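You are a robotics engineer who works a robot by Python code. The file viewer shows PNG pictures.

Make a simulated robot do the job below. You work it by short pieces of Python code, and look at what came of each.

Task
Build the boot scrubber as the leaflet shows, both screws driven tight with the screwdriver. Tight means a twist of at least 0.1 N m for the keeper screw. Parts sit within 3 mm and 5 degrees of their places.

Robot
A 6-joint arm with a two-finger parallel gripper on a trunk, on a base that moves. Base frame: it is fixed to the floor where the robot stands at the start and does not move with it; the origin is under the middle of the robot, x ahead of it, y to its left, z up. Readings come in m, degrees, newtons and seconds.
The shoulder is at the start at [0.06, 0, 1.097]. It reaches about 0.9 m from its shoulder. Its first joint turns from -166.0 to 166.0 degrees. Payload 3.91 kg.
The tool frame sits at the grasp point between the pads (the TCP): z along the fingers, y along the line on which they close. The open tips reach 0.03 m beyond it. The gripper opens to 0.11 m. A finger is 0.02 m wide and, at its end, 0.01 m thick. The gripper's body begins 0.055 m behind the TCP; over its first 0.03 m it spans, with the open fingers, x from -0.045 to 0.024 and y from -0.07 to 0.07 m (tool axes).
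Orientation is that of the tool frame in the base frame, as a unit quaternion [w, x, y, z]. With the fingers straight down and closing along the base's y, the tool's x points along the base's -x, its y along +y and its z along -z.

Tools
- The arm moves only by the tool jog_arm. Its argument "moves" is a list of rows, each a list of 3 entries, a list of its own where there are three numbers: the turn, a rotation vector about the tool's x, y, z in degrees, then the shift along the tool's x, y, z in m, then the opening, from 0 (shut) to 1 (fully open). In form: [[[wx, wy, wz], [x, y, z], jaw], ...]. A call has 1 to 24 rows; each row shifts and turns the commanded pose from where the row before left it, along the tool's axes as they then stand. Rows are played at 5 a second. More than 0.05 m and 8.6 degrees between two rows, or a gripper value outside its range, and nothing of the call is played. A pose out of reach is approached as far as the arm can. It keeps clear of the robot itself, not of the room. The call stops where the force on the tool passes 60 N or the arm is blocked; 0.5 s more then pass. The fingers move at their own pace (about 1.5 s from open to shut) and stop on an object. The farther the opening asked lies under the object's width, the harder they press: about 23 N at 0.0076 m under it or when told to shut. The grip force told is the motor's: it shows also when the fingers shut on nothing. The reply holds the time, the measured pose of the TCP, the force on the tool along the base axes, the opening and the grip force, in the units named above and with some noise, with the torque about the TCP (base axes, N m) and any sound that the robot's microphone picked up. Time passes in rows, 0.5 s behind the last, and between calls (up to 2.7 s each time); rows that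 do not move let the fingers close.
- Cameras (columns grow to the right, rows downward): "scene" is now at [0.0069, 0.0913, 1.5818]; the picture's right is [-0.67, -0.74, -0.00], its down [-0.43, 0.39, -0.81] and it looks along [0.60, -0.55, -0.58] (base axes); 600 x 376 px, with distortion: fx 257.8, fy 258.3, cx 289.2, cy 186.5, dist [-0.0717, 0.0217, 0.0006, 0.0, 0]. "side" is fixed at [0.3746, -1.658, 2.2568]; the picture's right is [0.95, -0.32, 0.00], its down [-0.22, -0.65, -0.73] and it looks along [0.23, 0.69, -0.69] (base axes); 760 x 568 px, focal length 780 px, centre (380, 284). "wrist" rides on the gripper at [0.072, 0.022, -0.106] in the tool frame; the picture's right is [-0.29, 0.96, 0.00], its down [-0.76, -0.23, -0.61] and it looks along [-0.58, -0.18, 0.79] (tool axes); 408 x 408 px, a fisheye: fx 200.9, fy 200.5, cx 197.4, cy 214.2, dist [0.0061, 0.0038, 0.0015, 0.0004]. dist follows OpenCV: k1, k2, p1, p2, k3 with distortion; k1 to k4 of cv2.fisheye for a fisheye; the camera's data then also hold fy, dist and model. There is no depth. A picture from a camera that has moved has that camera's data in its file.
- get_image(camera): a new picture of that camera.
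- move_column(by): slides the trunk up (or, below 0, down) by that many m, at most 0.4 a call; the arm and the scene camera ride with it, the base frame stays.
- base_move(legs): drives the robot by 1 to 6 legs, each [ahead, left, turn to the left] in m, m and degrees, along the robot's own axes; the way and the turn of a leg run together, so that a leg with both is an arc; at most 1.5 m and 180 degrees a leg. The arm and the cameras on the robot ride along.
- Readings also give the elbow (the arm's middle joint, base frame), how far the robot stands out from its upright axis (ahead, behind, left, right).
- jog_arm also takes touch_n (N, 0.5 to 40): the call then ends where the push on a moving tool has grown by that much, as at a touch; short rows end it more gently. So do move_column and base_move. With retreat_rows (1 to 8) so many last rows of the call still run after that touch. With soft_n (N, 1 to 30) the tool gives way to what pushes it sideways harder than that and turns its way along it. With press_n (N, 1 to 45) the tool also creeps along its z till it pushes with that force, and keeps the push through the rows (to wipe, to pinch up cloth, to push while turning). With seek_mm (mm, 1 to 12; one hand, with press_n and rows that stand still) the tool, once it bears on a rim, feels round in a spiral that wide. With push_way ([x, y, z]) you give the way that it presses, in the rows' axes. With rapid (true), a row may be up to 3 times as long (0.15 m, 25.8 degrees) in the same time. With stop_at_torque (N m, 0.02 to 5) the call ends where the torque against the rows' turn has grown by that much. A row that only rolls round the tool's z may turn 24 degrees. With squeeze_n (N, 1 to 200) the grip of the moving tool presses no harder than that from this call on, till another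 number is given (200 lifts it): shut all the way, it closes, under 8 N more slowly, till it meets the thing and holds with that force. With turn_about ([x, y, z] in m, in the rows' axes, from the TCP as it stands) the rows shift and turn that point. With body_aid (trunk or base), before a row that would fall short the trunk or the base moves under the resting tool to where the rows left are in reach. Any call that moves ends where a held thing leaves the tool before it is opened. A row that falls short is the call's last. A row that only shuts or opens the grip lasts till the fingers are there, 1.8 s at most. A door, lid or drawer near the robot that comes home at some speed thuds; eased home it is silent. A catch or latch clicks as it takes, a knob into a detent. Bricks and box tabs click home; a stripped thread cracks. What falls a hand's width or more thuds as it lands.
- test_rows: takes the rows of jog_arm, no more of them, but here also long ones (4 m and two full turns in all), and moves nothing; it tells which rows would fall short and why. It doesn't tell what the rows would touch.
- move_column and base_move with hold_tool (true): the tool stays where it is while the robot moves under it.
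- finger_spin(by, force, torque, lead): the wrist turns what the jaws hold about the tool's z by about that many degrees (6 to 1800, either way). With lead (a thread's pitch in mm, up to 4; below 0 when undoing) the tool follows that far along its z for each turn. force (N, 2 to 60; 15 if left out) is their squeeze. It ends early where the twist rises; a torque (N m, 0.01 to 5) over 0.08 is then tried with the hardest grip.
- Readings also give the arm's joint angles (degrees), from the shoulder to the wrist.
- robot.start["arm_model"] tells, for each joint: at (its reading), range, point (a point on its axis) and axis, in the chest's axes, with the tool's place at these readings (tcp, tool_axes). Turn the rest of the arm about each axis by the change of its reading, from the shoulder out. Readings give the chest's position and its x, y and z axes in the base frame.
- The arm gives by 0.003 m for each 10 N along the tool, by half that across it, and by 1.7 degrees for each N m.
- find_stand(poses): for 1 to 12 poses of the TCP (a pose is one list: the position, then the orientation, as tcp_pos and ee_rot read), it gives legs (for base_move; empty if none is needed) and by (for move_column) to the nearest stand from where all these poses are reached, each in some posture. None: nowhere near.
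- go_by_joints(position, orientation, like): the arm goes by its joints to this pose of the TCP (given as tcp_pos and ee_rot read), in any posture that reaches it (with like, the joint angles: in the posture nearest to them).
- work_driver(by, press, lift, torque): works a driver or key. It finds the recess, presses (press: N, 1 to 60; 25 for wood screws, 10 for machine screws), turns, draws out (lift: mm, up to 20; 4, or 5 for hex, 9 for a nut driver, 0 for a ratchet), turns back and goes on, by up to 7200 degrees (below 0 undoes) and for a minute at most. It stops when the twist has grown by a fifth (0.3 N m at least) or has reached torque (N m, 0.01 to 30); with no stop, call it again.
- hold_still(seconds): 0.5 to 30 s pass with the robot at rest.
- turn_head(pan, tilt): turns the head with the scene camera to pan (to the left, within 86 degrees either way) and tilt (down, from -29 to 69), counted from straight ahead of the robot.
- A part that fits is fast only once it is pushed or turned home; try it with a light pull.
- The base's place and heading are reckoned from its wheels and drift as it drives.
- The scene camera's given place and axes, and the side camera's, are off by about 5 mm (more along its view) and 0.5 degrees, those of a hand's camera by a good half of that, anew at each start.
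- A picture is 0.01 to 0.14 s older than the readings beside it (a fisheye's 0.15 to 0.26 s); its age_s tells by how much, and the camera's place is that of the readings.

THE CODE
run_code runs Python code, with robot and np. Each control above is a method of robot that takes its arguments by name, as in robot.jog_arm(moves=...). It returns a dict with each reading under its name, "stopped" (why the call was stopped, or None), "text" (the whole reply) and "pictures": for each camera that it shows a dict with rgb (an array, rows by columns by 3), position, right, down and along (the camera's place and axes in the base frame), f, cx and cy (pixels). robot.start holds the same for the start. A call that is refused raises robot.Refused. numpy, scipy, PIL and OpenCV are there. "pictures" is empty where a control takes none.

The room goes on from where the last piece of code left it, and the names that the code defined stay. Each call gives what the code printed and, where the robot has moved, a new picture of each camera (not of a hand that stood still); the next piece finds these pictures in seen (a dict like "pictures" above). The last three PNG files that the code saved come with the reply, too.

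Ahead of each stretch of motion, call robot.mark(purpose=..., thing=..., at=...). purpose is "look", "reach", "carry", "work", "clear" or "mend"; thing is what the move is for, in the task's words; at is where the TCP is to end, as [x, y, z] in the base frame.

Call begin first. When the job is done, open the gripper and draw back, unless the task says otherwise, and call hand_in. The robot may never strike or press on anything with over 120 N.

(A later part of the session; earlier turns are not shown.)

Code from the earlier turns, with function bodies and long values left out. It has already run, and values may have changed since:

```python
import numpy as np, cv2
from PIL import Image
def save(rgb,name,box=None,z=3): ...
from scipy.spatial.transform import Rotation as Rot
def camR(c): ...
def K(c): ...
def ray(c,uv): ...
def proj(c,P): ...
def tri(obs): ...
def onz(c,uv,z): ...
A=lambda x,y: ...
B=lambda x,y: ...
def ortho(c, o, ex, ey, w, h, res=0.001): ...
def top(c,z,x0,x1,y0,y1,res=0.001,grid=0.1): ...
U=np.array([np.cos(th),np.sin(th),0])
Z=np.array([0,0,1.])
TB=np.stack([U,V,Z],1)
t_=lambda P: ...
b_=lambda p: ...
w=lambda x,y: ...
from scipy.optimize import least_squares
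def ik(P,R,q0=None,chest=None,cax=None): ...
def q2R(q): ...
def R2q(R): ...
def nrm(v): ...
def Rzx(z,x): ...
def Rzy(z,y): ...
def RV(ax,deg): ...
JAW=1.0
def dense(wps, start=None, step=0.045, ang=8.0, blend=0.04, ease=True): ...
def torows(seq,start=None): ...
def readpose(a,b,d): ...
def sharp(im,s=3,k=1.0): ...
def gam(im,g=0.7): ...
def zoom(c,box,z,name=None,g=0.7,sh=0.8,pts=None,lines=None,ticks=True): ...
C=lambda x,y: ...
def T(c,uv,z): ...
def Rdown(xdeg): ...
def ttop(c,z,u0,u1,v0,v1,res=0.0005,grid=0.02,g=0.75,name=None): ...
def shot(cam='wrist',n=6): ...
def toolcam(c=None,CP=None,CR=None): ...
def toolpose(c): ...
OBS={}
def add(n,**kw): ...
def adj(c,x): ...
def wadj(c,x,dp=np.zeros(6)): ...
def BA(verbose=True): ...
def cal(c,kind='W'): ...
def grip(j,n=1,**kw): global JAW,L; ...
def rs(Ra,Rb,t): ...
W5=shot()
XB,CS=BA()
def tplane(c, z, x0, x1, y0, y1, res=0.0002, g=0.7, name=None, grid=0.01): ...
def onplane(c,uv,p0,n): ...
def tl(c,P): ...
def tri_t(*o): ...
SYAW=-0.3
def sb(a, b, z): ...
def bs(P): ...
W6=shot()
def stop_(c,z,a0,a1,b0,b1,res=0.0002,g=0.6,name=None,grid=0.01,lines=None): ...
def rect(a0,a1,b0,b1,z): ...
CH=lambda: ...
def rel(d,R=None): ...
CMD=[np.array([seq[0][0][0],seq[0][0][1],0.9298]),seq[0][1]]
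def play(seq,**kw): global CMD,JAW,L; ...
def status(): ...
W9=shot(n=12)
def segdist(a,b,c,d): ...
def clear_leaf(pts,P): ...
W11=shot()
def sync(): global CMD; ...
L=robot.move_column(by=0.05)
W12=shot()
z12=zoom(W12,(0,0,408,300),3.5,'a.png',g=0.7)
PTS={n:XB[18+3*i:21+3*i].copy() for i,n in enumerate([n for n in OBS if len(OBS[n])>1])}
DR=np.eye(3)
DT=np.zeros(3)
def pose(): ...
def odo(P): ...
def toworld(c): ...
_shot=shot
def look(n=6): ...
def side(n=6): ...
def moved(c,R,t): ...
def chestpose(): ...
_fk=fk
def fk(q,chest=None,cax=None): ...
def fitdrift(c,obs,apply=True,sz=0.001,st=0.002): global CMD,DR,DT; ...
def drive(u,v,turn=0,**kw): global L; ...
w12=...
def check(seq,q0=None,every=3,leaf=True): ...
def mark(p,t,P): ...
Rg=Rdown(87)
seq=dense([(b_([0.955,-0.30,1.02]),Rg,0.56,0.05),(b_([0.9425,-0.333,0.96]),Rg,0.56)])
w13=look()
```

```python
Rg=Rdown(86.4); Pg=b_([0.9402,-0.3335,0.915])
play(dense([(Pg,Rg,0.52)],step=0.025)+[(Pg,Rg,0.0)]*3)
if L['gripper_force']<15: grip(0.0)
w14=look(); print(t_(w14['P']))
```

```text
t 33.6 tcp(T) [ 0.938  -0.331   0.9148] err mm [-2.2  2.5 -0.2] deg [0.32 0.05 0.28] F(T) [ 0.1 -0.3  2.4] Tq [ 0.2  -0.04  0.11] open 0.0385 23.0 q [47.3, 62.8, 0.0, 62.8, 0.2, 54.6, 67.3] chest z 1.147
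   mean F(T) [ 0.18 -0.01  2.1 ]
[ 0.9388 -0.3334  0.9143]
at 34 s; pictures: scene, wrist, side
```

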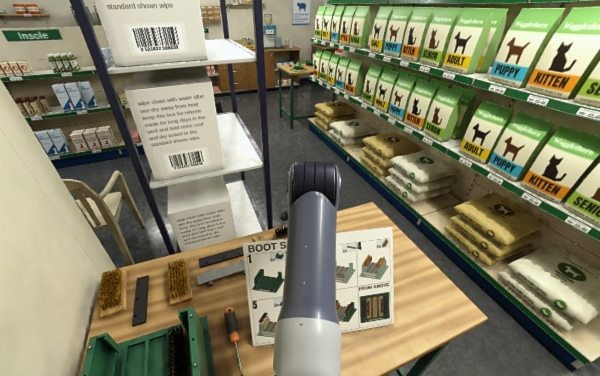

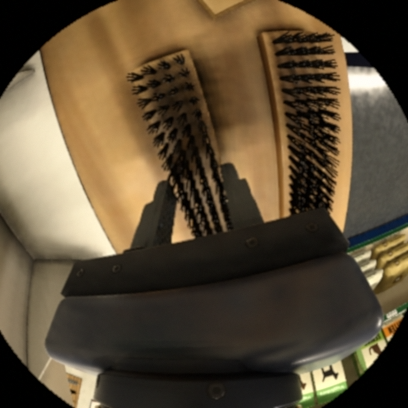

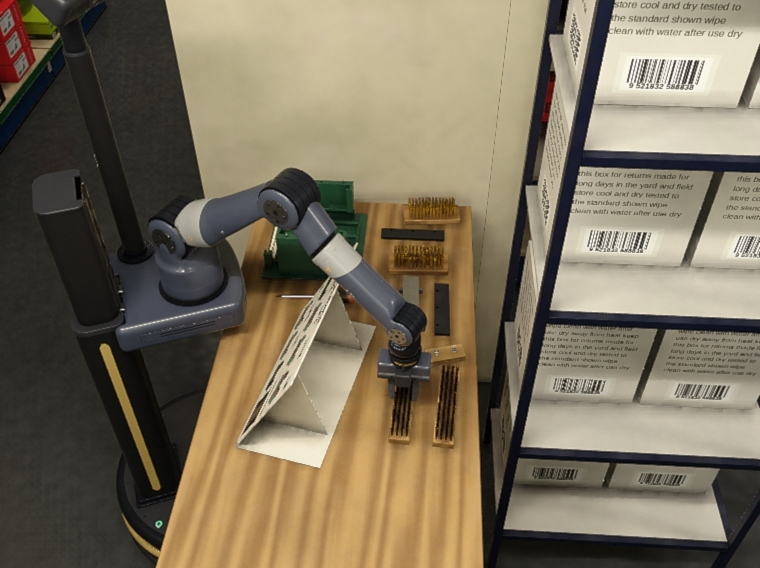

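```python
SC=np.array([0.6928,0.2005])
R0=CMD[1]; Rp=RV(U,7)@Rdown(180+SYAW); BH=np.array([-0.0005,0.0007,0.062])
Pp=sb(0,0.056,0.884)-Rp@BH
seq=dense([(b_([0.945,-0.33,1.0]),R0,0,0.05),(b_([0.955,-0.02,1.075]),Rdown(95),0,0.08),(b_([0.74,0.225,1.085]),Rp,0,0.04),(b_([0.693,0.24,1.04]),Rp,0,0.03),(Pp,Rp,0)])
check(seq)
mark("carry","floor brush",Pp-[0,0,0.02])
play(seq)
w15=look(10)
CH=lambda z=.867:[rect(-.101,.101,b-.0228,b+.0228,z) for b in(-.056,0,.056)]
f=stop_(w15,0.867,-0.14,0.12,-0.11,0.12,0.0002,name='a.png',lines=CH())
g=tplane(w15,0.046,-0.05,0.115,-0.045,0.045,0.00015,name='b.png')
print('brush bottom centre',bs(w15['P']+w15['R']@BH), np.degrees(t_(Rot.from_matrix(w15['R']@Rp.T).as_rotvec())))
```

```text
0 tcp [ 0.942 -0.332  0.939] q [47. 61.  0. 62.  0. 57. 68.] e 0.0 elbow [ 0.702 -0.216  1.351] wrist [ 0.942 -0.333  1.144] leaf 0.124
3 tcp [ 0.948 -0.248  1.02 ] q [39. 50.  0. 67.  0. 63. 74.] e 0.0 elbow [ 0.676 -0.162  1.405] wrist [ 0.948 -0.249  1.225] leaf 0.152
6 tcp [ 0.952 -0.119  1.051] q [25. 44.  0. 71. -0. 64. 84.] e 0.0 elbow [ 0.662 -0.1    1.428] wrist [ 0.952 -0.119  1.256] leaf 0.128
9 tcp [ 0.932 -0.004  1.074] q [12. 40.  0. 74.  0. 65. 87.] e 0.0 elbow [ 0.64  -0.051  1.444] wrist [ 0.931 -0.005  1.279] leaf 0.13
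12 tcp [0.879 0.067 1.079] q [ 4. 35.  0. 83.  2. 61. 72.] e 0.0 elbow [ 0.603 -0.029  1.464] wrist [0.875 0.058 1.283] leaf 0.156
15 tcp [0.819 0.135 1.081] q [-7. 30.  0. 89.  4. 57. 57.] e 0.0 elbow [ 0.569 -0.011  1.477] wrist [0.814 0.119 1.286] leaf 0.215
18 tcp [0.759 0.204 1.084] q [-18.  28.   0.  92.   6.  56.  44.] e 0.0 elbow [0.543 0.007 1.482] wrist [0.757 0.18  1.288] leaf 0.29
21 tcp [0.693 0.243 1.01 ] q [-28.  34.   0. 100.   7.  41.  44.] e 0.0 elbow [0.546 0.05  1.466] wrist [0.693 0.218 1.213] leaf 0.339
23 tcp [0.693 0.248 0.945] q [-28.  43.   0. 100.   8.  32.  43.] e 0.0 elbow [0.576 0.087 1.435] wrist [0.693 0.223 1.149] leaf 0.333
t 39.6 tcp(T) [0.6895 0.2508 0.943 ] err mm [-3.1  2.6 -2.5] deg [-0.12 -0.03  0.23] F(T) [ 0.6  0.3 -1.8] Tq [ 0.01  0.   -0.01] open 0.0385 23.1 q [-28.6, 42.6, 0.0, 100.2, 8.3, 32.2, 43.1] chest z 1.1462
brush bottom centre [-0.0011  0.0571  0.8805] [-0.2355  0.0596  0.2215]
at 40 s; pictures: scene, wrist, side, a.png, b.png
```

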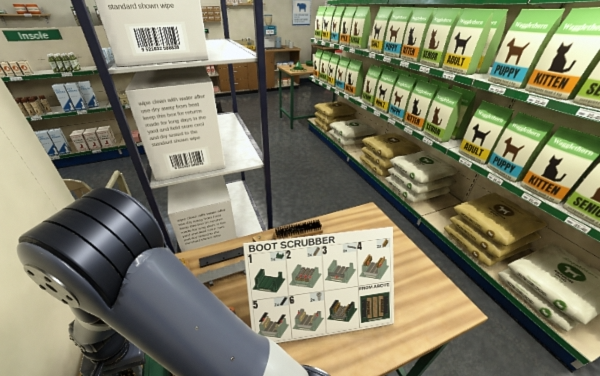

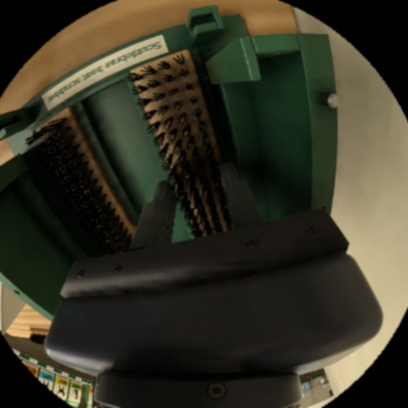

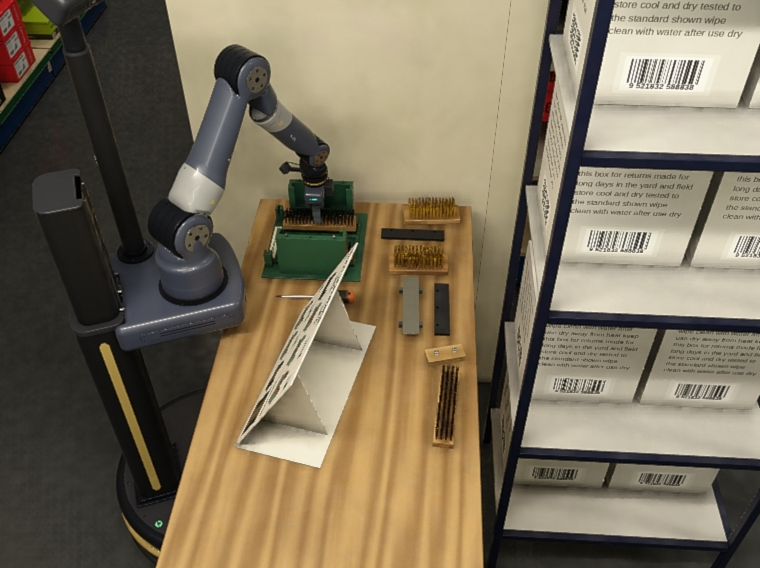

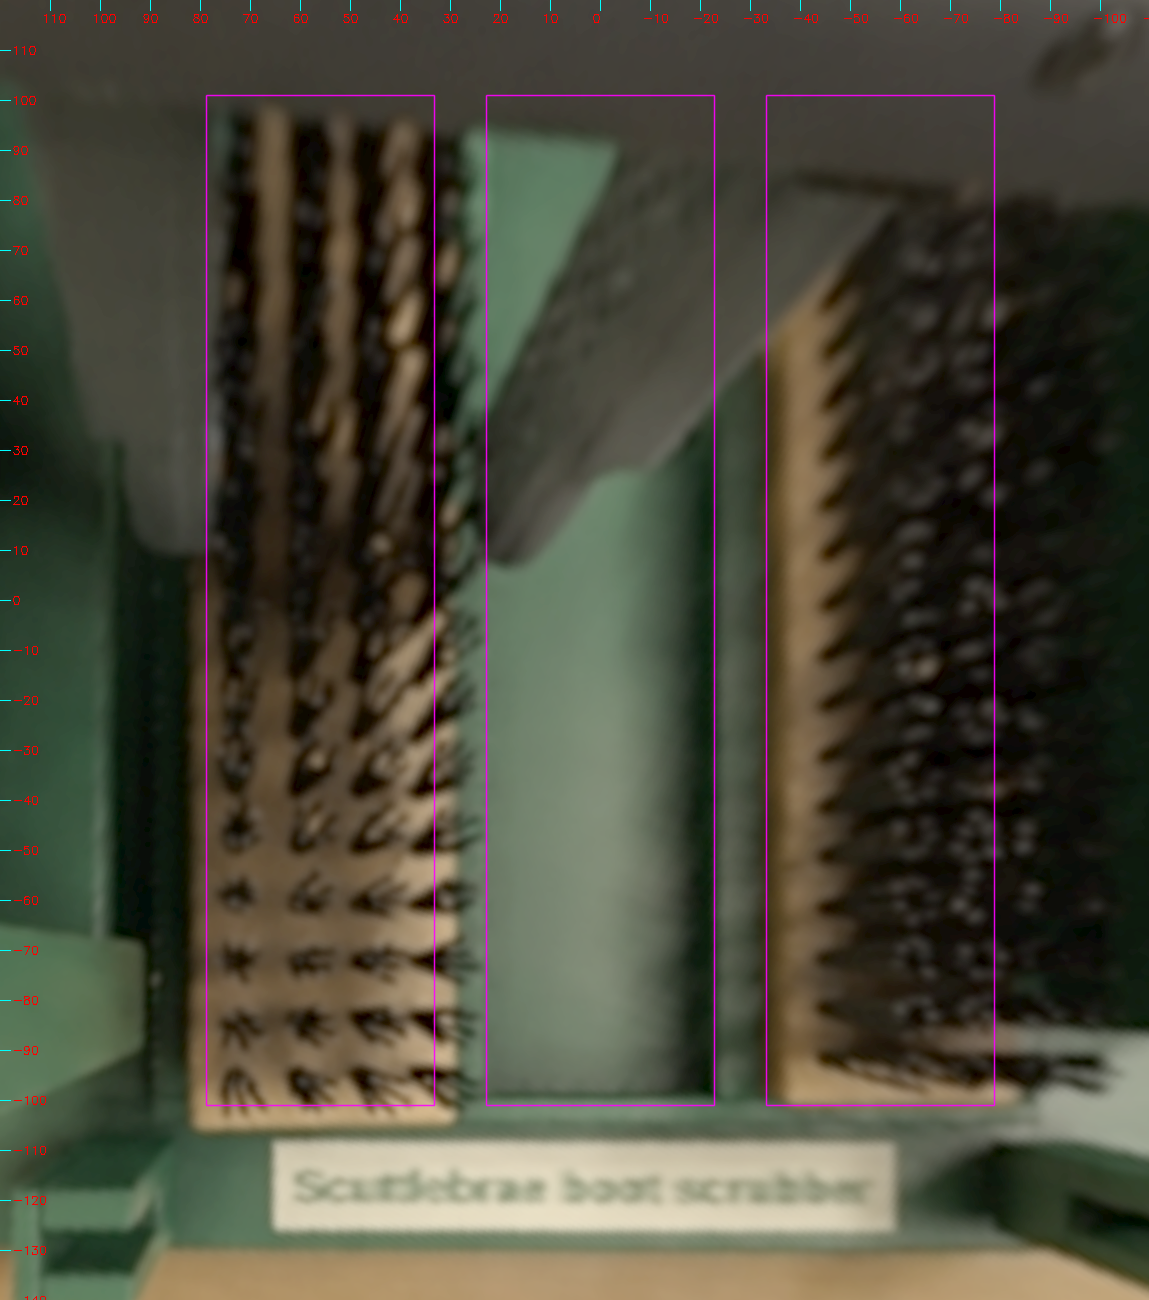

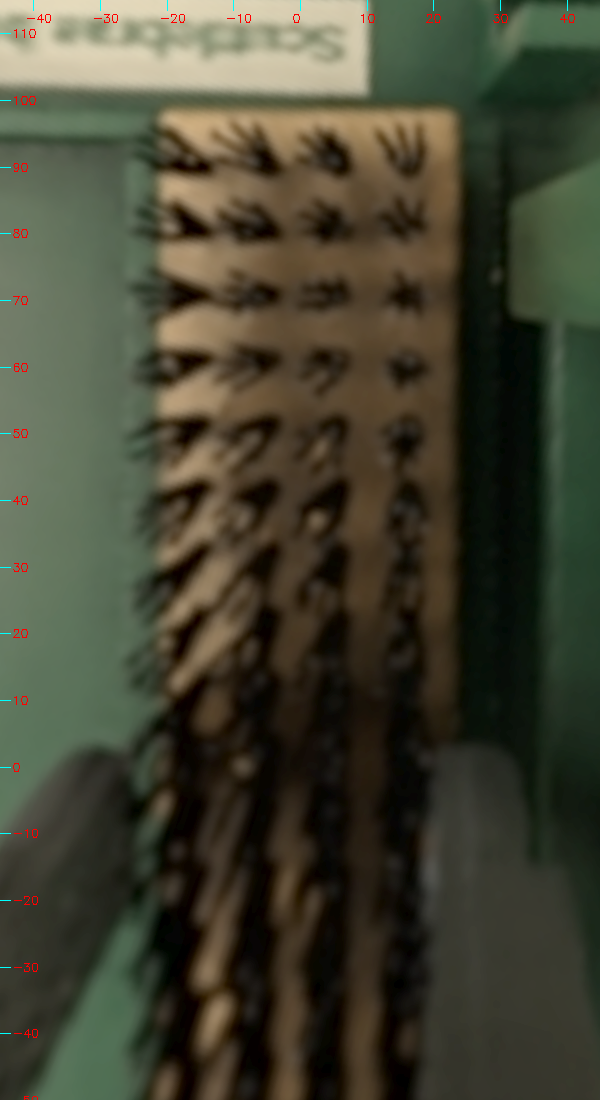

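```python
from scipy.ndimage import map_coordinates, gaussian_filter
PAR=dict(zp=859,pf=-134,pb=124,pw=140,l0=-130,l1=-110.5,lh=65,zw=982,wo=124,wi=108,wa=87,ai=79.6,la=70.5,li=85,lo=89.5,zr=867,ra=101,ro=106.5,c1=22.8,c2=33.2,c3=78.8,c4=89,zt=907,t0=-128.5,t1=-110.5,to=105,ti=88,s0=-122,s1=-117,ts=101,zl=909)
def edges(p):
    E={}
    g=type('o',(),p)
    E['lab0']=([g.l0,-g.lh+2,g.zp],[g.l0,g.lh-2,g.zp]);E['lab1']=([g.l1,-g.lh+2,g.zp],[g.l1,g.lh-2,g.zp])
    E['pf']=([g.pf,-g.pw,g.zp],[g.pf,g.pw,g.zp]);E['pb']=([g.pb,-g.pw,g.zp],[g.pb,g.pw,g.zp])
    E['rf']=([-g.ra,-78,g.zr],[-g.ra,78,g.zr]);E['rb']=([g.ra,-78,g.zr],[g.ra,78,g.zr])
    for s_,n in((1,'L'),(-1,'R')):
        E['lab'+n]=([g.l0+2,s_*g.lh,g.zp],[g.l1-2,s_*g.lh,g.zp])
        E['ps'+n]=([g.pf,s_*g.pw,g.zp],[g.pb,s_*g.pw,g.zp])
        E['wo'+n]=([-g.wa,s_*g.wo,g.zw],[g.wa,s_*g.wo,g.zw]);E['wi'+n]=([-g.ai+2,s_*g.wi,g.zw],[g.ai-2,s_*g.wi,g.zw])
        for t,m in((-1,'f'),(1,'b')):
            E['wa'+n+m]=([t*g.wa,s_*(g.li+2),g.zw],[t*g.wa,s_*(g.wo-2),g.zw]);E['ai'+n+m]=([t*g.ai,s_*(g.lo+2),g.zw],[t*g.ai,s_*(g.wi-2),g.zw])
            E['lo'+n+m]=([t*(g.ai-1.5),s_*g.lo,g.zw],[t*(g.la+1.5),s_*g.lo,g.zw]);E['li'+n+m]=([t*(g.wa-1.5),s_*g.li,g.zw],[t*(g.la+1.5),s_*g.li,g.zw])
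            E['lv'+n+m]=([t*g.la,s_*g.li,g.zw-3],[t*g.la,s_*g.li,g.zl+3]); E['wv'+n+m]=([t*g.wa,s_*g.li,g.zw-3],[t*g.wa,s_*g.li,g.zl+3])
        for k in('c1','c2','c3'): E[k+n]=([-g.ra+3,s_*p[k],g.zr],[g.ra-3,s_*p[k],g.zr])
        E['t0'+n]=([g.t0,s_*(g.ti+2),g.zt],[g.t0,s_*(g.to-2),g.zt]);E['t1'+n]=([g.t1,s_*(g.ti+2),g.zt],[g.t1,s_*(g.to-2),g.zt])
        E['s0'+n]=([g.s0,s_*(g.ti+1.5),g.zt],[g.s0,s_*(g.ts-1.5),g.zt]);E['s1'+n]=([g.s1,s_*(g.ti+1.5),g.zt],[g.s1,s_*(g.ts-1.5),g.zt])
        E['to'+n]=([g.t0+2,s_*g.to,g.zt],[g.t1-2,s_*g.to,g.zt])
        E['tia'+n]=([g.t0+1.5,s_*g.ti,g.zt],[g.s0-1.5,s_*g.ti,g.zt]);E['tib'+n]=([g.s1+1.5,s_*g.ti,g.zt],[g.t1-1.5,s_*g.ti,g.zt])
    return {k:(np.array(a,float),np.array(b,float)) for k,(a,b) in E.items()}
def SM():
    t=np.radians(SYAW); return TB@np.array([[np.cos(t),-np.sin(t),0],[np.sin(t),np.cos(t),0],[0,0,1]]), b_([SC[0],SC[1],0])
def s2w(p): R,o=SM(); return np.array(p)*1e-3@R.T+o
def w2s(P): R,o=SM(); return (np.array(P)-o)@R*1e3
def sboxes(p):
    g=type('o',(),p); Bx=[]
    for s_ in(1,-1):
        Bx.append(([-g.wa,s_*g.wi,g.zp],[g.wa,s_*g.wo,g.zw])); Bx.append(([-g.wa,s_*g.lo,g.zl-5],[g.wa,s_*g.wi,g.zl]))
        for t in(1,-1):
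            Bx.append(([t*g.ai,s_*g.li,g.zl-9],[t*g.wa,s_*g.wi,g.zw])); Bx.append(([t*g.la,s_*g.li,g.zl-9],[t*g.wa,s_*g.lo,g.zw]))
        Bx.append(([g.t0,s_*g.ti,g.zp],[g.t1,s_*g.to,g.zt]))
    return Bx
def hit(o,P,lo,hi,shrink=0.0):
    lo,hi=np.minimum(lo,hi)+shrink,np.maximum(lo,hi)-shrink; d=P-o; d=np.where(abs(d)<1e-9,1e-9,d)
    t0=(lo-o)/d; t1=(hi-o)/d; a=np.minimum(t0,t1).max(1); b=np.maximum(t0,t1).min(1)
    return (a<b)&(b>0)&(a<1)
def visible(c,ps,sbx=(),tbx=(),opening=None):
    o=w2s(c['position']); ok=np.ones(len(ps),bool)
    for lo,hi in sboxes(PAR): ok&=~hit(o,ps,np.array(lo,float),np.array(hi,float),0.7)
    for lo,hi in sbx: ok&=~hit(o,ps,np.array(lo,float),np.array(hi,float),-2)
    P=s2w(ps); uv=proj(c,P)
    if 'P' in c:
        h=(c.get('open',L['opening']) if opening is None else opening)/2; o=tl(c,c['position']); q=tl(c,P)
        tb=[([-.045,-.075,-.125],[.027,.075,-.054]),([-.011,h,-.06],[.011,h+.017,.008]),([-.011,h,-.06],[.011,h+.011,.031]),([-.011,-h,-.06],[.011,-h-.017,.008]),([-.011,-h,-.06],[.011,-h-.011,.031])]+list(tbx)
        for lo,hi in tb: ok&=~hit(o,q,np.array(lo,float),np.array(hi,float),-.002)
        ok&=(np.hypot(uv[:,0]-c['cx'],uv[:,1]-c['cy'])<212)&(uv.min(1)>4)&(uv.max(1)<403)
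    return ok
def findedge(c,P,D,r=2.5,thr=2.0):
    if 'img' not in c: c['img']=gaussian_filter(255*(c['rgb']/255.)**0.8,(0.6,0.6,0))
    uv=proj(c,P).reshape(-1,2); t=proj(c,P+D*1e-3).reshape(-1,2)-uv; t/=np.linalg.norm(t,axis=1)[:,None]; n=np.stack([-t[:,1],t[:,0]],1)
    ss=np.arange(-r-.5,r+.51,.25); prof=0
    for k in(-1.2,0,1.2):
        q=uv[:,None]+n[:,None]*ss[None,:,None]+t[:,None]*k
        prof=prof+np.stack([map_coordinates(c['img'][...,j],[q[...,1],q[...,0]],order=3,mode='nearest',prefilter=False) for j in range(3)],-1)/3
    g=np.linalg.norm(prof[:,4:]-prof[:,:-4],axis=2); s2=ss[2:-2]; i=g.argmax(1); ok=(i>0)&(i<g.shape[1]-1); i=np.clip(i,1,g.shape[1]-2); k=np.arange(len(g))
    a,b,cc=g[k,i-1],g[k,i],g[k,i+1]; d=s2[i]+.25*.5*(a-cc)/np.minimum(a-2*b+cc,-1e-6)
    return uv+n*d[:,None],n,ok&(b>thr),b
def collect(c,p,sbx=(),tbx=(),r=2.5,skip=(),only=None):
    out=[]
    for k,(a,b) in edges(p).items():
        if any(k.startswith(x) for x in skip) or (only and not any(k.startswith(x) for x in only)): continue
        ln=np.linalg.norm(b-a); ts=np.linspace(0,1,int(np.clip(ln/4,3,16))); ps=a+(b-a)*ts[:,None]; ok=visible(c,ps,sbx,tbx)
        if not ok.any(): continue
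        ts=ts[ok]; uv,n,good,st=findedge(c,s2w(ps[ok]),nrm(s2w(b)-s2w(a)),r)
        if good.any(): out.append((k,ts[good],uv[good],n[good],np.minimum(st[good]/12,1)**.5))
    return out
def eres(c,E,ob):
    P=np.concatenate([E[k][0]+(E[k][1]-E[k][0])*ts[:,None] for k,ts,*_ in ob]); uv=np.concatenate([o[2] for o in ob]); n=np.concatenate([o[3] for o in ob]); w_=np.concatenate([o[4] for o in ob])
    return ((proj(c,s2w(P))-uv)*n).sum(1)*w_
def mv(c,x): R=Rot.from_rotvec(x[3:6]).as_matrix(); o=c['position']; return moved(c,R,o+x[:3]-R@o)
def overlay(c,name,sbx=(),tbx=(),z=3.5,box=(0,0,408,290),ob=None,extra=()):
    f=zoom(c,box,z,None,g=0.6,sh=0.5); im=f.img
    for k,(a,b) in edges(PAR).items():
        ps=a+(b-a)*np.linspace(0,1,int(np.linalg.norm(b-a)/2.5)+2)[:,None]; ok=visible(c,ps,sbx,tbx)
        for q in (proj(c,s2w(ps))[ok]-box[:2])*z: cv2.circle(im,(int(q[0]*8),int(q[1]*8)),8,(255,0,255),-1,cv2.LINE_AA,3)
    for ln in extra:
        ln=np.array(ln); pp=np.concatenate([np.linspace(ln[i],ln[i+1],12) for i in range(len(ln)-1)])
        cv2.polylines(im,[np.round((proj(c,pp)-box[:2])*z*8).astype(np.int32)],False,(0,255,255),1,cv2.LINE_AA,3)
    Image.fromarray(im).save(name); return f
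def locate(c,sbx=(),tbx=(),rs_=(5,3,2,1.5),skip=(),only=None,sp=0.003,st=0.003,sy=0.01,pts=()):
    c0=c; x=np.zeros(6); E=edges(PAR)
    for r in rs_:
        cc=mv(c0,x); ob=collect(cc,PAR,sbx,tbx,r,skip,only); c0['img']=cc['img']
        fn=lambda x:np.concatenate([eres(mv(c0,x),E,ob)/0.35,x/np.array([sp,sp,sp*.7,st,st,sy])]+[(proj(mv(c0,x),s2w(p))-uv)/0.2 for p,uv in pts])
        x=least_squares(fn,x,loss='cauchy',x_scale=1e-3).x
    cc=mv(c0,x); e=eres(cc,E,ob)
    print('tool shift mm',(w2s(cc['P'])-w2s(c0['P'])).round(2),'rot',t_(np.degrees(x[3:])).round(2),'n',len(e),'med px',np.median(abs(e)).round(2))
    return cc
HB=[([-.102,-.025,.012],[.102,.025,.064])]
BR_=lambda b:([-101,b-24,860],[101,b+24,909])
w5=cal(W5); w5['open']=.0385; w6=cal(W6); w6['open']=.0385; w9=cal(W9); w9['open']=.0385; w11=cal(W11); w11['open']=.064; w15['open']=.0385
SETS=[(w5,(),HB),(w6,(),HB),(w9,(),HB),(w11,[BR_(-56)],()),(w15,[BR_(-56)],HB)]
SETS=[(locate(c,a,b),a,b) for c,a,b in SETS]
overlay(SETS[0][0],'a.png',*SETS[0][1:]); overlay(SETS[3][0],'b.png',*SETS[3][1:],z=5,box=(130,0,408,200)); overlay(SETS[4][0],'c.png',*SETS[4][1:]);
```

```text
tool shift mm [ 0.36  0.5  -0.42] rot [-0.06  0.09 -0.14] n 207 med px 0.2
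tool shift mm [0.44 0.28 1.9 ] rot [-0.18  0.09 -0.29] n 146 med px 0.23
tool shift mm [-0.39  0.33  0.01] rot [-0.27 -0.06 -0.19] n 138 med px 0.24
tool shift mm [1.06 2.28 0.51] rot [-0.31  0.26 -0.3 ] n 321 med px 0.17
tool shift mm [-0.87  0.75  0.77] rot [0.11 0.14 0.2 ] n 131 med px 0.23
at 40 s; pictures: a.png, b.png, c.png
```

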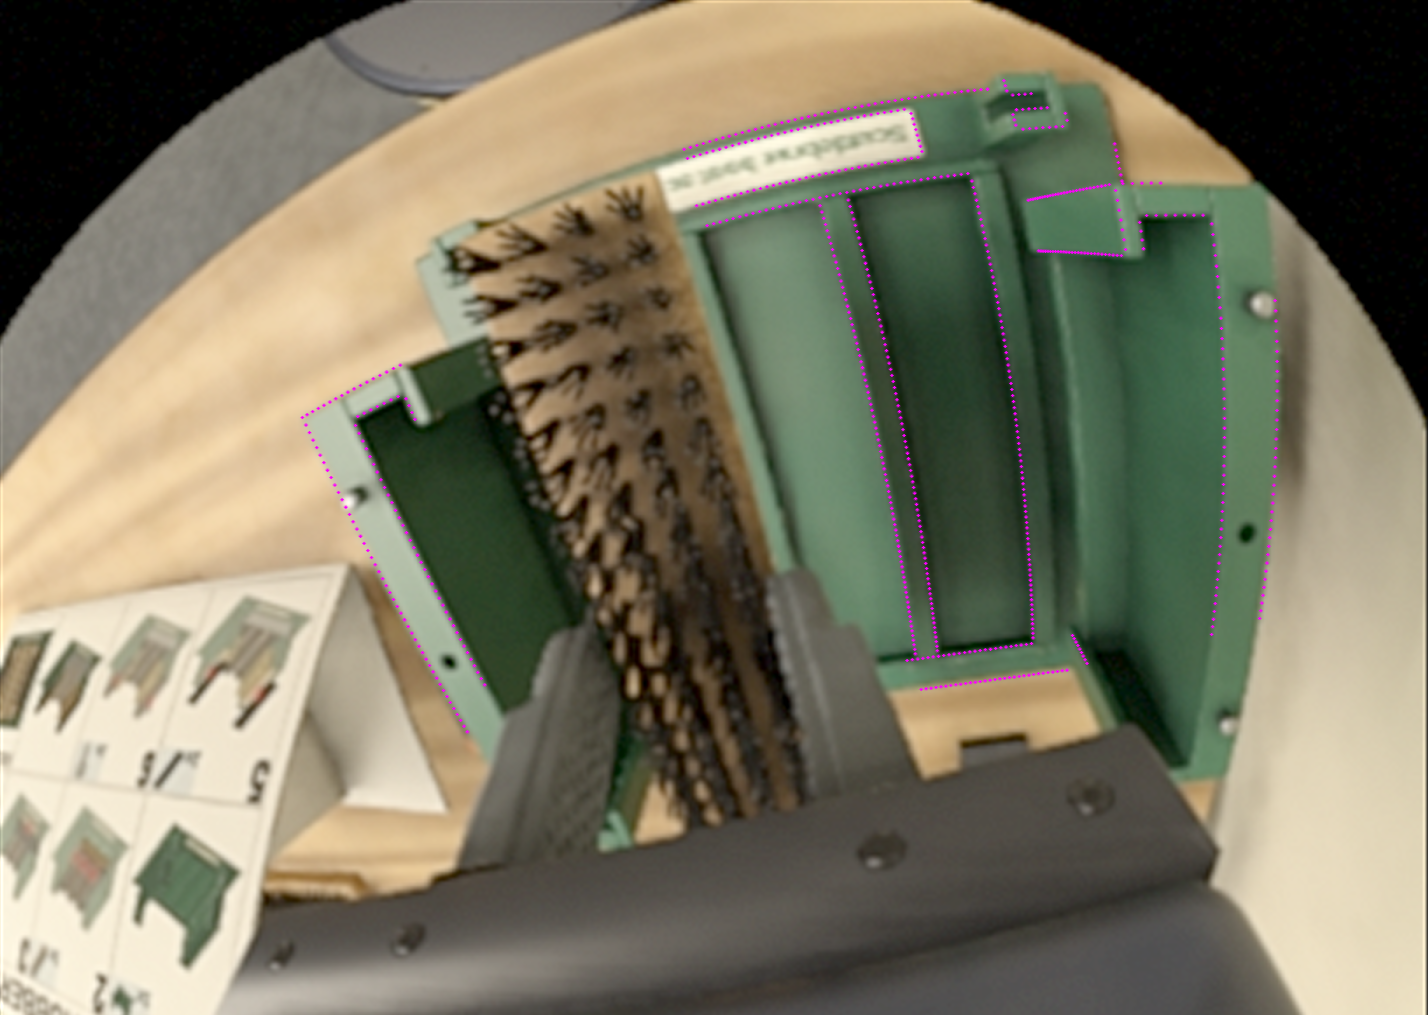

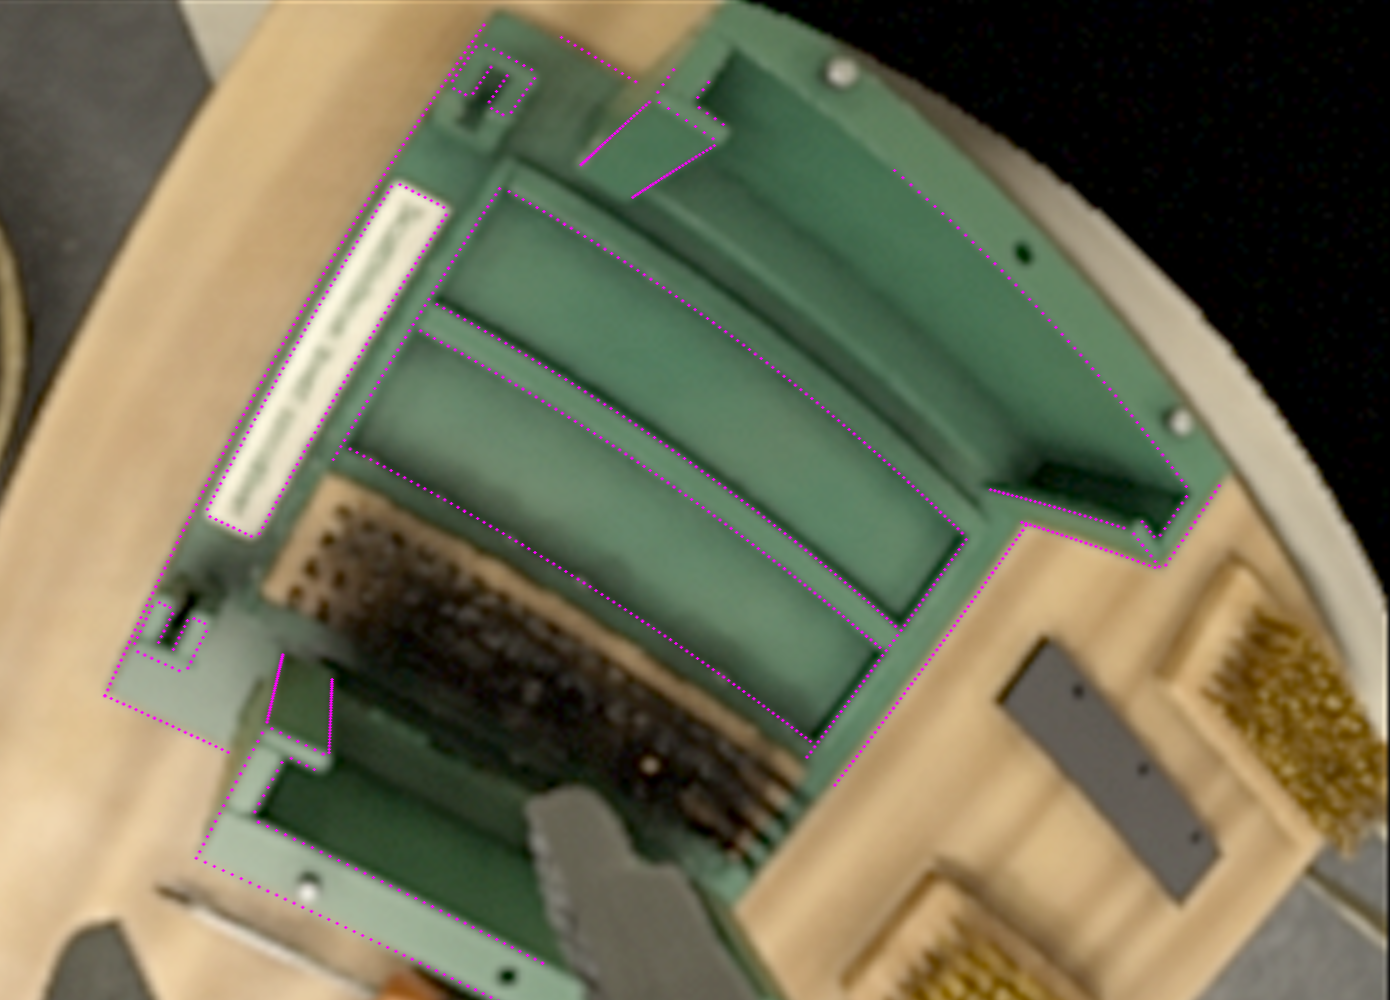

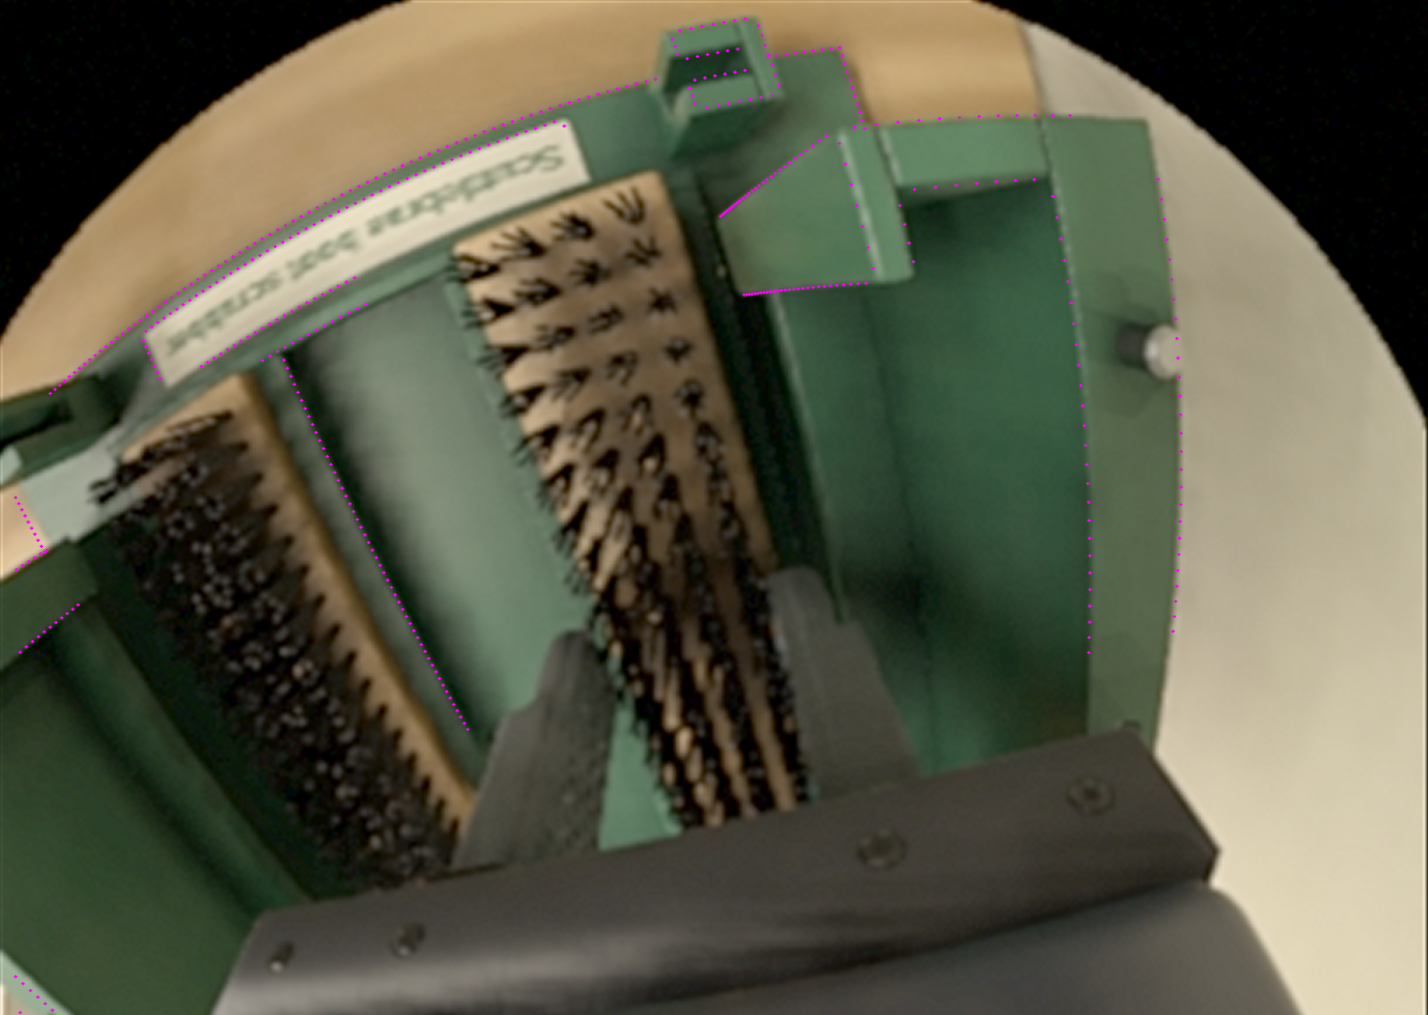

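```python
def refine(SETS,free,its=3,sig=1.5):
    global PAR
    P0=dict(PAR); base=[c for c,_,_ in SETS]; n=len(SETS); x=np.zeros(6*n+len(free))
    for it in range(its):
        p=dict(P0); p.update({k:P0[k]+x[6*n+i]*1e3 for i,k in enumerate(free)}); PAR=p
        obs=[collect(mv(base[i],x[6*i:6*i+6]),p,SETS[i][1],SETS[i][2],2.0) for i in range(n)]
        def fn(x):
            p=dict(P0); p.update({k:P0[k]+x[6*n+i]*1e3 for i,k in enumerate(free)}); E=edges(p)
            return np.concatenate([eres(mv(base[i],x[6*i:6*i+6]),E,obs[i])/0.35 for i in range(n)]+[x[:6*n]/np.tile([.001,.001,.0007,.002,.002,.004],n),x[6*n:]*1e3/sig])
        x=least_squares(fn,x,loss='cauchy',x_scale=1e-3,max_nfev=15).x
    PAR=dict(P0); PAR.update({k:round(P0[k]+x[6*n+i]*1e3,2) for i,k in enumerate(free)})
    print({k:float(PAR[k]) for k in free}); print(x[:6*n].reshape(-1,6)*np.r_[[1e3]*3,[57.3]*3])
    return [(mv(base[i],x[6*i:6*i+6]),SETS[i][1],SETS[i][2]) for i in range(n)]
SETS=refine(SETS,[k for k in PAR if k not in('zw','ro','c4','zl','ts')])
def fitbrush(c,z=0.046,name=None):
    # block top outline in the tool frame: near end x, centre y, yaw, width
    x=np.array([0.0987,0.001,0.0,0.0445])
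    def pts(x):
        R=RV([0,0,1],np.degrees(x[2])); o=np.array([x[0],x[1],z]); h=x[3]/2
        a=[[0,y,0] for y in np.linspace(-.012,.02,10)]; b=[[t,h,0] for t in np.linspace(-.003,-.085,16)]; d=[[t,-h,0] for t in (-.002,-.012,-.023,-.033,-.043,-.053)]
        return [(c['P']+(o+np.array(q)@R.T)@c['R'].T,c['R']@R@np.array(D)) for q,D in((a,[0,1,0]),(b,[1,0,0]),(d,[1,0,0]))]
    for r in(3,2,1.5):
        ob=[findedge(c,P,D,r) for P,D in pts(x)]
        fn=lambda x:np.concatenate([((proj(c,P)-o[0])*o[1]).sum(1)[o[2]]/.3 for (P,D),o in zip(pts(x),ob)]+[[(x[3]-.0445)/.001]])
        x=least_squares(fn,x,loss='cauchy',x_scale=1e-3).x
    print('near end',x[0]*1e3,'y',x[1]*1e3,'yaw',np.degrees(x[2]),'width',x[3]*1e3)
    return np.array([x[0]-.1,x[1]-.1*x[2],z+.016]),np.degrees(x[2])
def brushstate(c,bh,yaw):
    ctr=w2s(c['P']+c['R']@bh); ax=(c['R']@RV([0,0,1],yaw))[:,0]@SM()[0]
    print('bottom centre',ctr.round(2),'yaw',np.degrees(np.arctan2(-ax[1],-ax[0])).round(2),'pitch',np.degrees(ax[2]).round(2)); return ctr,np.degrees(np.arctan2(-ax[1],-ax[0]))
bh,by=fitbrush(SETS[2][0],.047); brushstate(SETS[2][0],bh,by)
bh,by=fitbrush(SETS[4][0],.046); brushstate(SETS[4][0],bh,by)
```

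```text
{'zp': 858.42, 'pf': -134.29, 'pb': 123.23, 'pw': 139.75, 'l0': -129.72, 'l1': -110.77, 'lh': 65.69, 'wo': 124.27, 'wi': 108.16, 'wa': 86.95, 'ai': 79.78, 'la': 70.25, 'li': 85.11, 'lo': 89.35, 'zr': 868.94, 'ra': 100.27, 'c1': 22.84, 'c2': 32.63, 'c3': 78.31, 'zt': 907.37, 't0': -129.16, 't1': -109.55, 'to': 104.79, 'ti': 86.13, 's0': -122.91, 's1': -115.71}
[[ 0.1105  0.599   0.006  -0.1758  0.0011  0.0124]
 [ 0.2745  0.2657  0.2614 -0.0368 -0.0428 -0.0156]
 [ 0.246   0.146   0.2166 -0.0165 -0.0496 -0.0505]
 [ 0.139   0.092   0.1098 -0.0435  0.0128  0.0361]
 [ 0.1233 -0.0628  0.7331 -0.1561  0.0191  0.0117]]
near end 99.46426262067065 y 1.1249973591866538 yaw 0.1712649301707634 width 44.896819569787446
bottom centre [  0.18 -56.6  865.42] yaw -0.22 pitch 0.02
near end 98.4691187519597 y 1.2175416098585434 yaw 0.1330210187367234 width 44.2652587774329
bottom centre [ -0.84  57.78 882.06] yaw 0.3 pitch 0.21
at 40 s; pictures: none, as the robot has not moved
```

```python
def sd(d): return SM()[0]@np.array(d,float)*1e-3
def nudge(d,yaw=0,about=None,n=2,**kw):
    R=RV(Z,yaw); P=CMD[0]; a=P if about is None else about
    P1=a+R@(P-a)+sd(d); R1=R@CMD[1]
    return play([(P+(P1-P)*k/n,rs(CMD[1],R1,k/n),JAW) for k in range(1,n+1)],**kw)
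nudge([1.15,-1.7,-8],-0.3)
w16=look(); w16=locate(w16,[BR_(-56)],HB); ctr,yw=brushstate(w16,bh,by)
if abs(ctr[0]-.3)<1.2 and abs(ctr[1]-56.1)<1.2:
    d=np.array([.3-ctr[0],56.1-ctr[1],0]); P=CMD[0]; R=RV(Z,-yw*.7)@CMD[1]
    play([(P+sd(d+[0,0,-2*k]),R,0) for k in range(0,8)],touch_n=4)
    w17=look(); w17=locate(w17,[BR_(-56)],HB); bh,by=fitbrush(w17,.046); brushstate(w17,bh,by)
```

```text
t 40.3 tcp(T) [0.6924 0.2484 0.9368] err mm [-1.3  1.9 -0.7] deg [-0.23 -0.02  0.06] F(T) [-0.5 -0.9 -2.1] Tq [-0.01  0.01  0.02] open 0.0385 23.0 q [-28.1, 43.8, 0.0, 100.2, 8.5, 31.3, 42.9] chest z 1.1462
tool shift mm [-0.55 -0.52  4.62] rot [-0.03  0.01  0.13] n 134 med px 0.13
bottom centre [  1.83  55.42 878.17] yaw -0.22 pitch 0.23
at 40 s; pictures: scene, wrist, side
```

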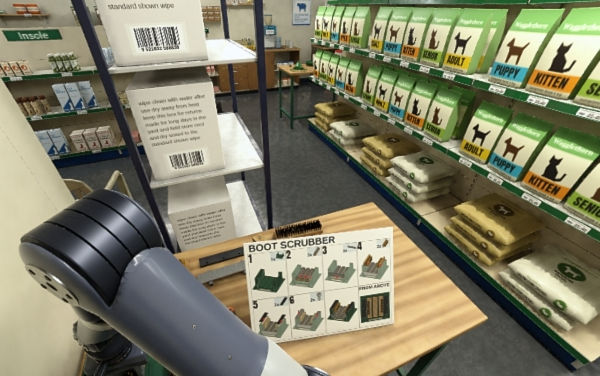

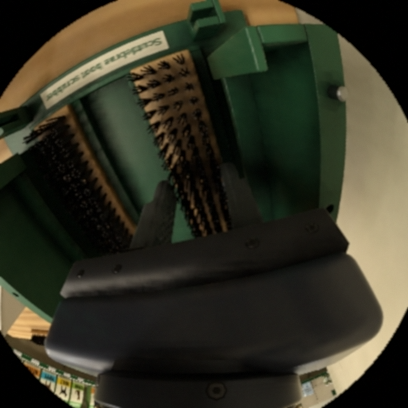

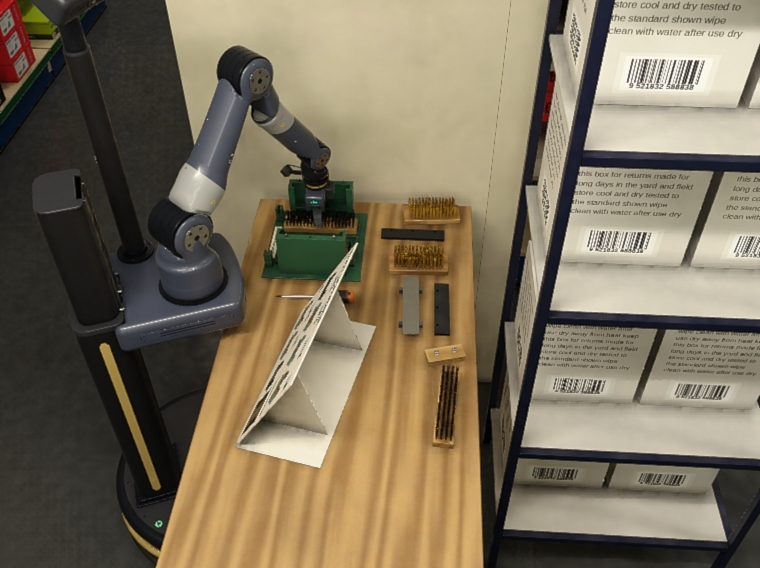

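```python
for i in range(3):
    r=robot.get_image(camera='wrist'); print(r['pictures']['wrist']['age_s'],r['pictures']['wrist']['position'], r['text'])
w16=look(); w16=locate(w16,[BR_(-56)],HB); ctr,yw=brushstate(w16,bh,by)
overlay(w16,'a.png',[BR_(-56)],HB);
```

```text
0.236 [0.6679 0.008  1.0445] taken
0.236 [0.6679 0.008  1.0445] taken
0.236 [0.6679 0.008  1.0445] taken
tool shift mm [-0.55 -0.52  4.62] rot [-0.02  0.01  0.13] n 134 med px 0.12
bottom centre [  1.83  55.42 878.17] yaw -0.22 pitch 0.23
at 40 s; pictures: a.png
```

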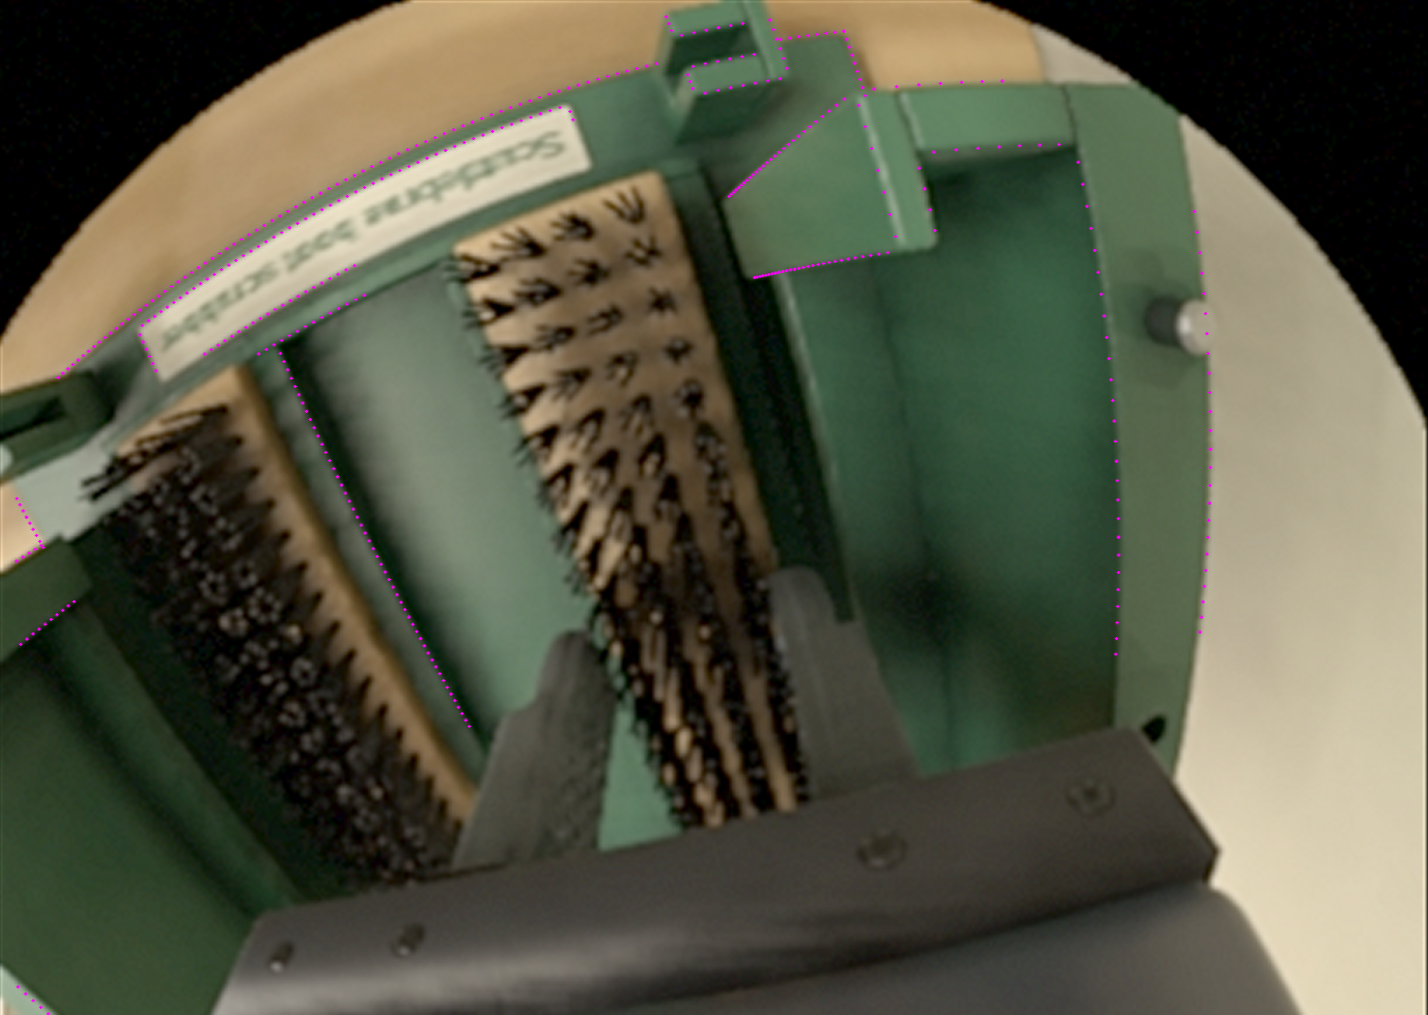

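```python
def hold(t=0.5):
    global L
    L=robot.hold_still(seconds=t); status()
def still(seq,n=2): return seq+[seq[-1]]*n
hold()
w16=look(); w16=locate(w16,[BR_(-56)],HB); ctr,yw=brushstate(w16,bh,by)
```

```text
t 40.8 tcp(T) [0.6925 0.2486 0.937 ] err mm [-1.2  2.  -0.5] deg [-0.34 -0.03 -0.06] F(T) [ 0.5  0.6 -1.8] Tq [-0.04 -0.03  0.01] open 0.0385 22.9 q [-28.1, 43.7, 0.0, 100.1, 8.5, 31.2, 43.0] chest z 1.1462
   mean F(T) [-0.16  0.03 -1.42]
tool shift mm [ 0.23 -1.79  1.16] rot [-0.08  0.02  0.17] n 121 med px 0.1
bottom centre [  2.65  54.23 874.96] yaw -0.21 pitch 0.2
at 41 s; pictures: scene, wrist, side
```

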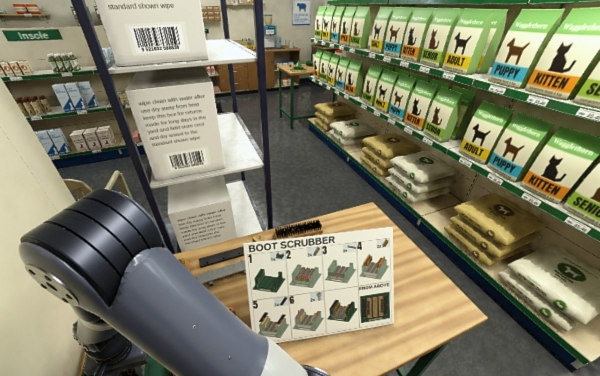

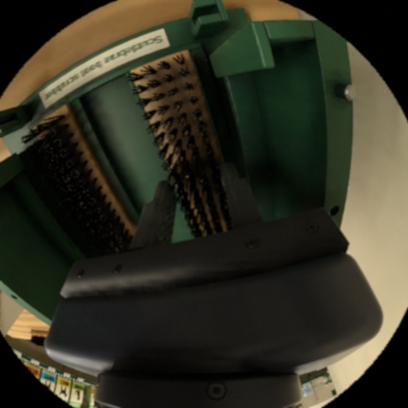

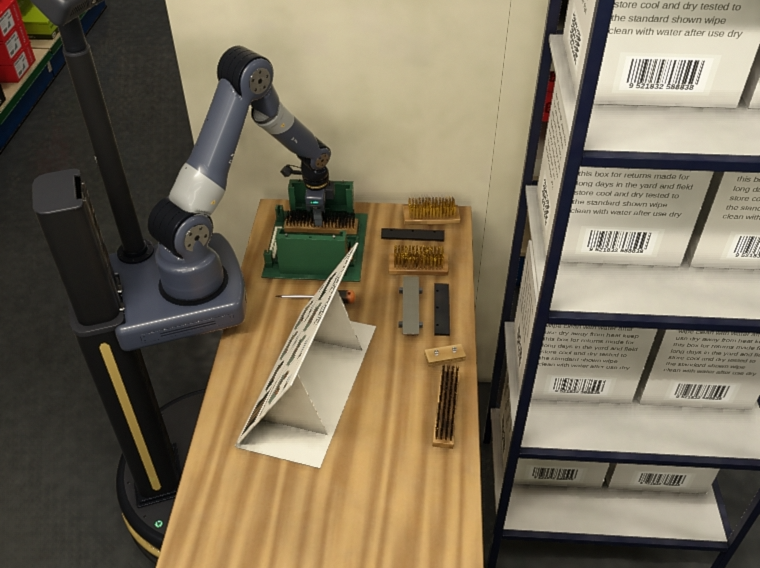

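```python
d=np.array([.3-ctr[0],56.1-ctr[1],0]); P=CMD[0]; R=RV(Z,0.2)@CMD[1]
play(still([(P+sd(d),R,0)]+[(P+sd(d+[0,0,-2*k]),R,0) for k in range(0,8)]),touch_n=4)
w17=look(); w17=locate(w17,[BR_(-56)],HB); bh,by=fitbrush(w17,.046); brushstate(w17,bh,by)
```

```text
t 43.3 tcp(T) [0.6914 0.2531 0.9271] err mm [-0.   4.6  3.6] deg [-0.5   0.16  0.  ] F(T) [-0.   0.6 -1.1] Tq [-0.01 -0.03 -0.03] open 0.0385 23.0 q [-28.6, 45.4, 0.0, 99.8, 8.5, 30.1, 43.3] chest z 1.1462
   >> ["stopped in row 10: the force on the tool changed by as much as was asked; the commanded pose now lies on the row's line, as far along as the tool got"]
tool shift mm [-0.72 -1.69  0.34] rot [ 0.02 -0.05  0.16] n 110 med px 0.12
near end 98.56934275500278 y 1.3380637563948705 yaw 0.0877793117720972 width 44.70997873883475
bottom centre [  0.76  57.14 864.36] yaw -0.08 pitch 0.29
at 43 s; pictures: scene, wrist, side
```

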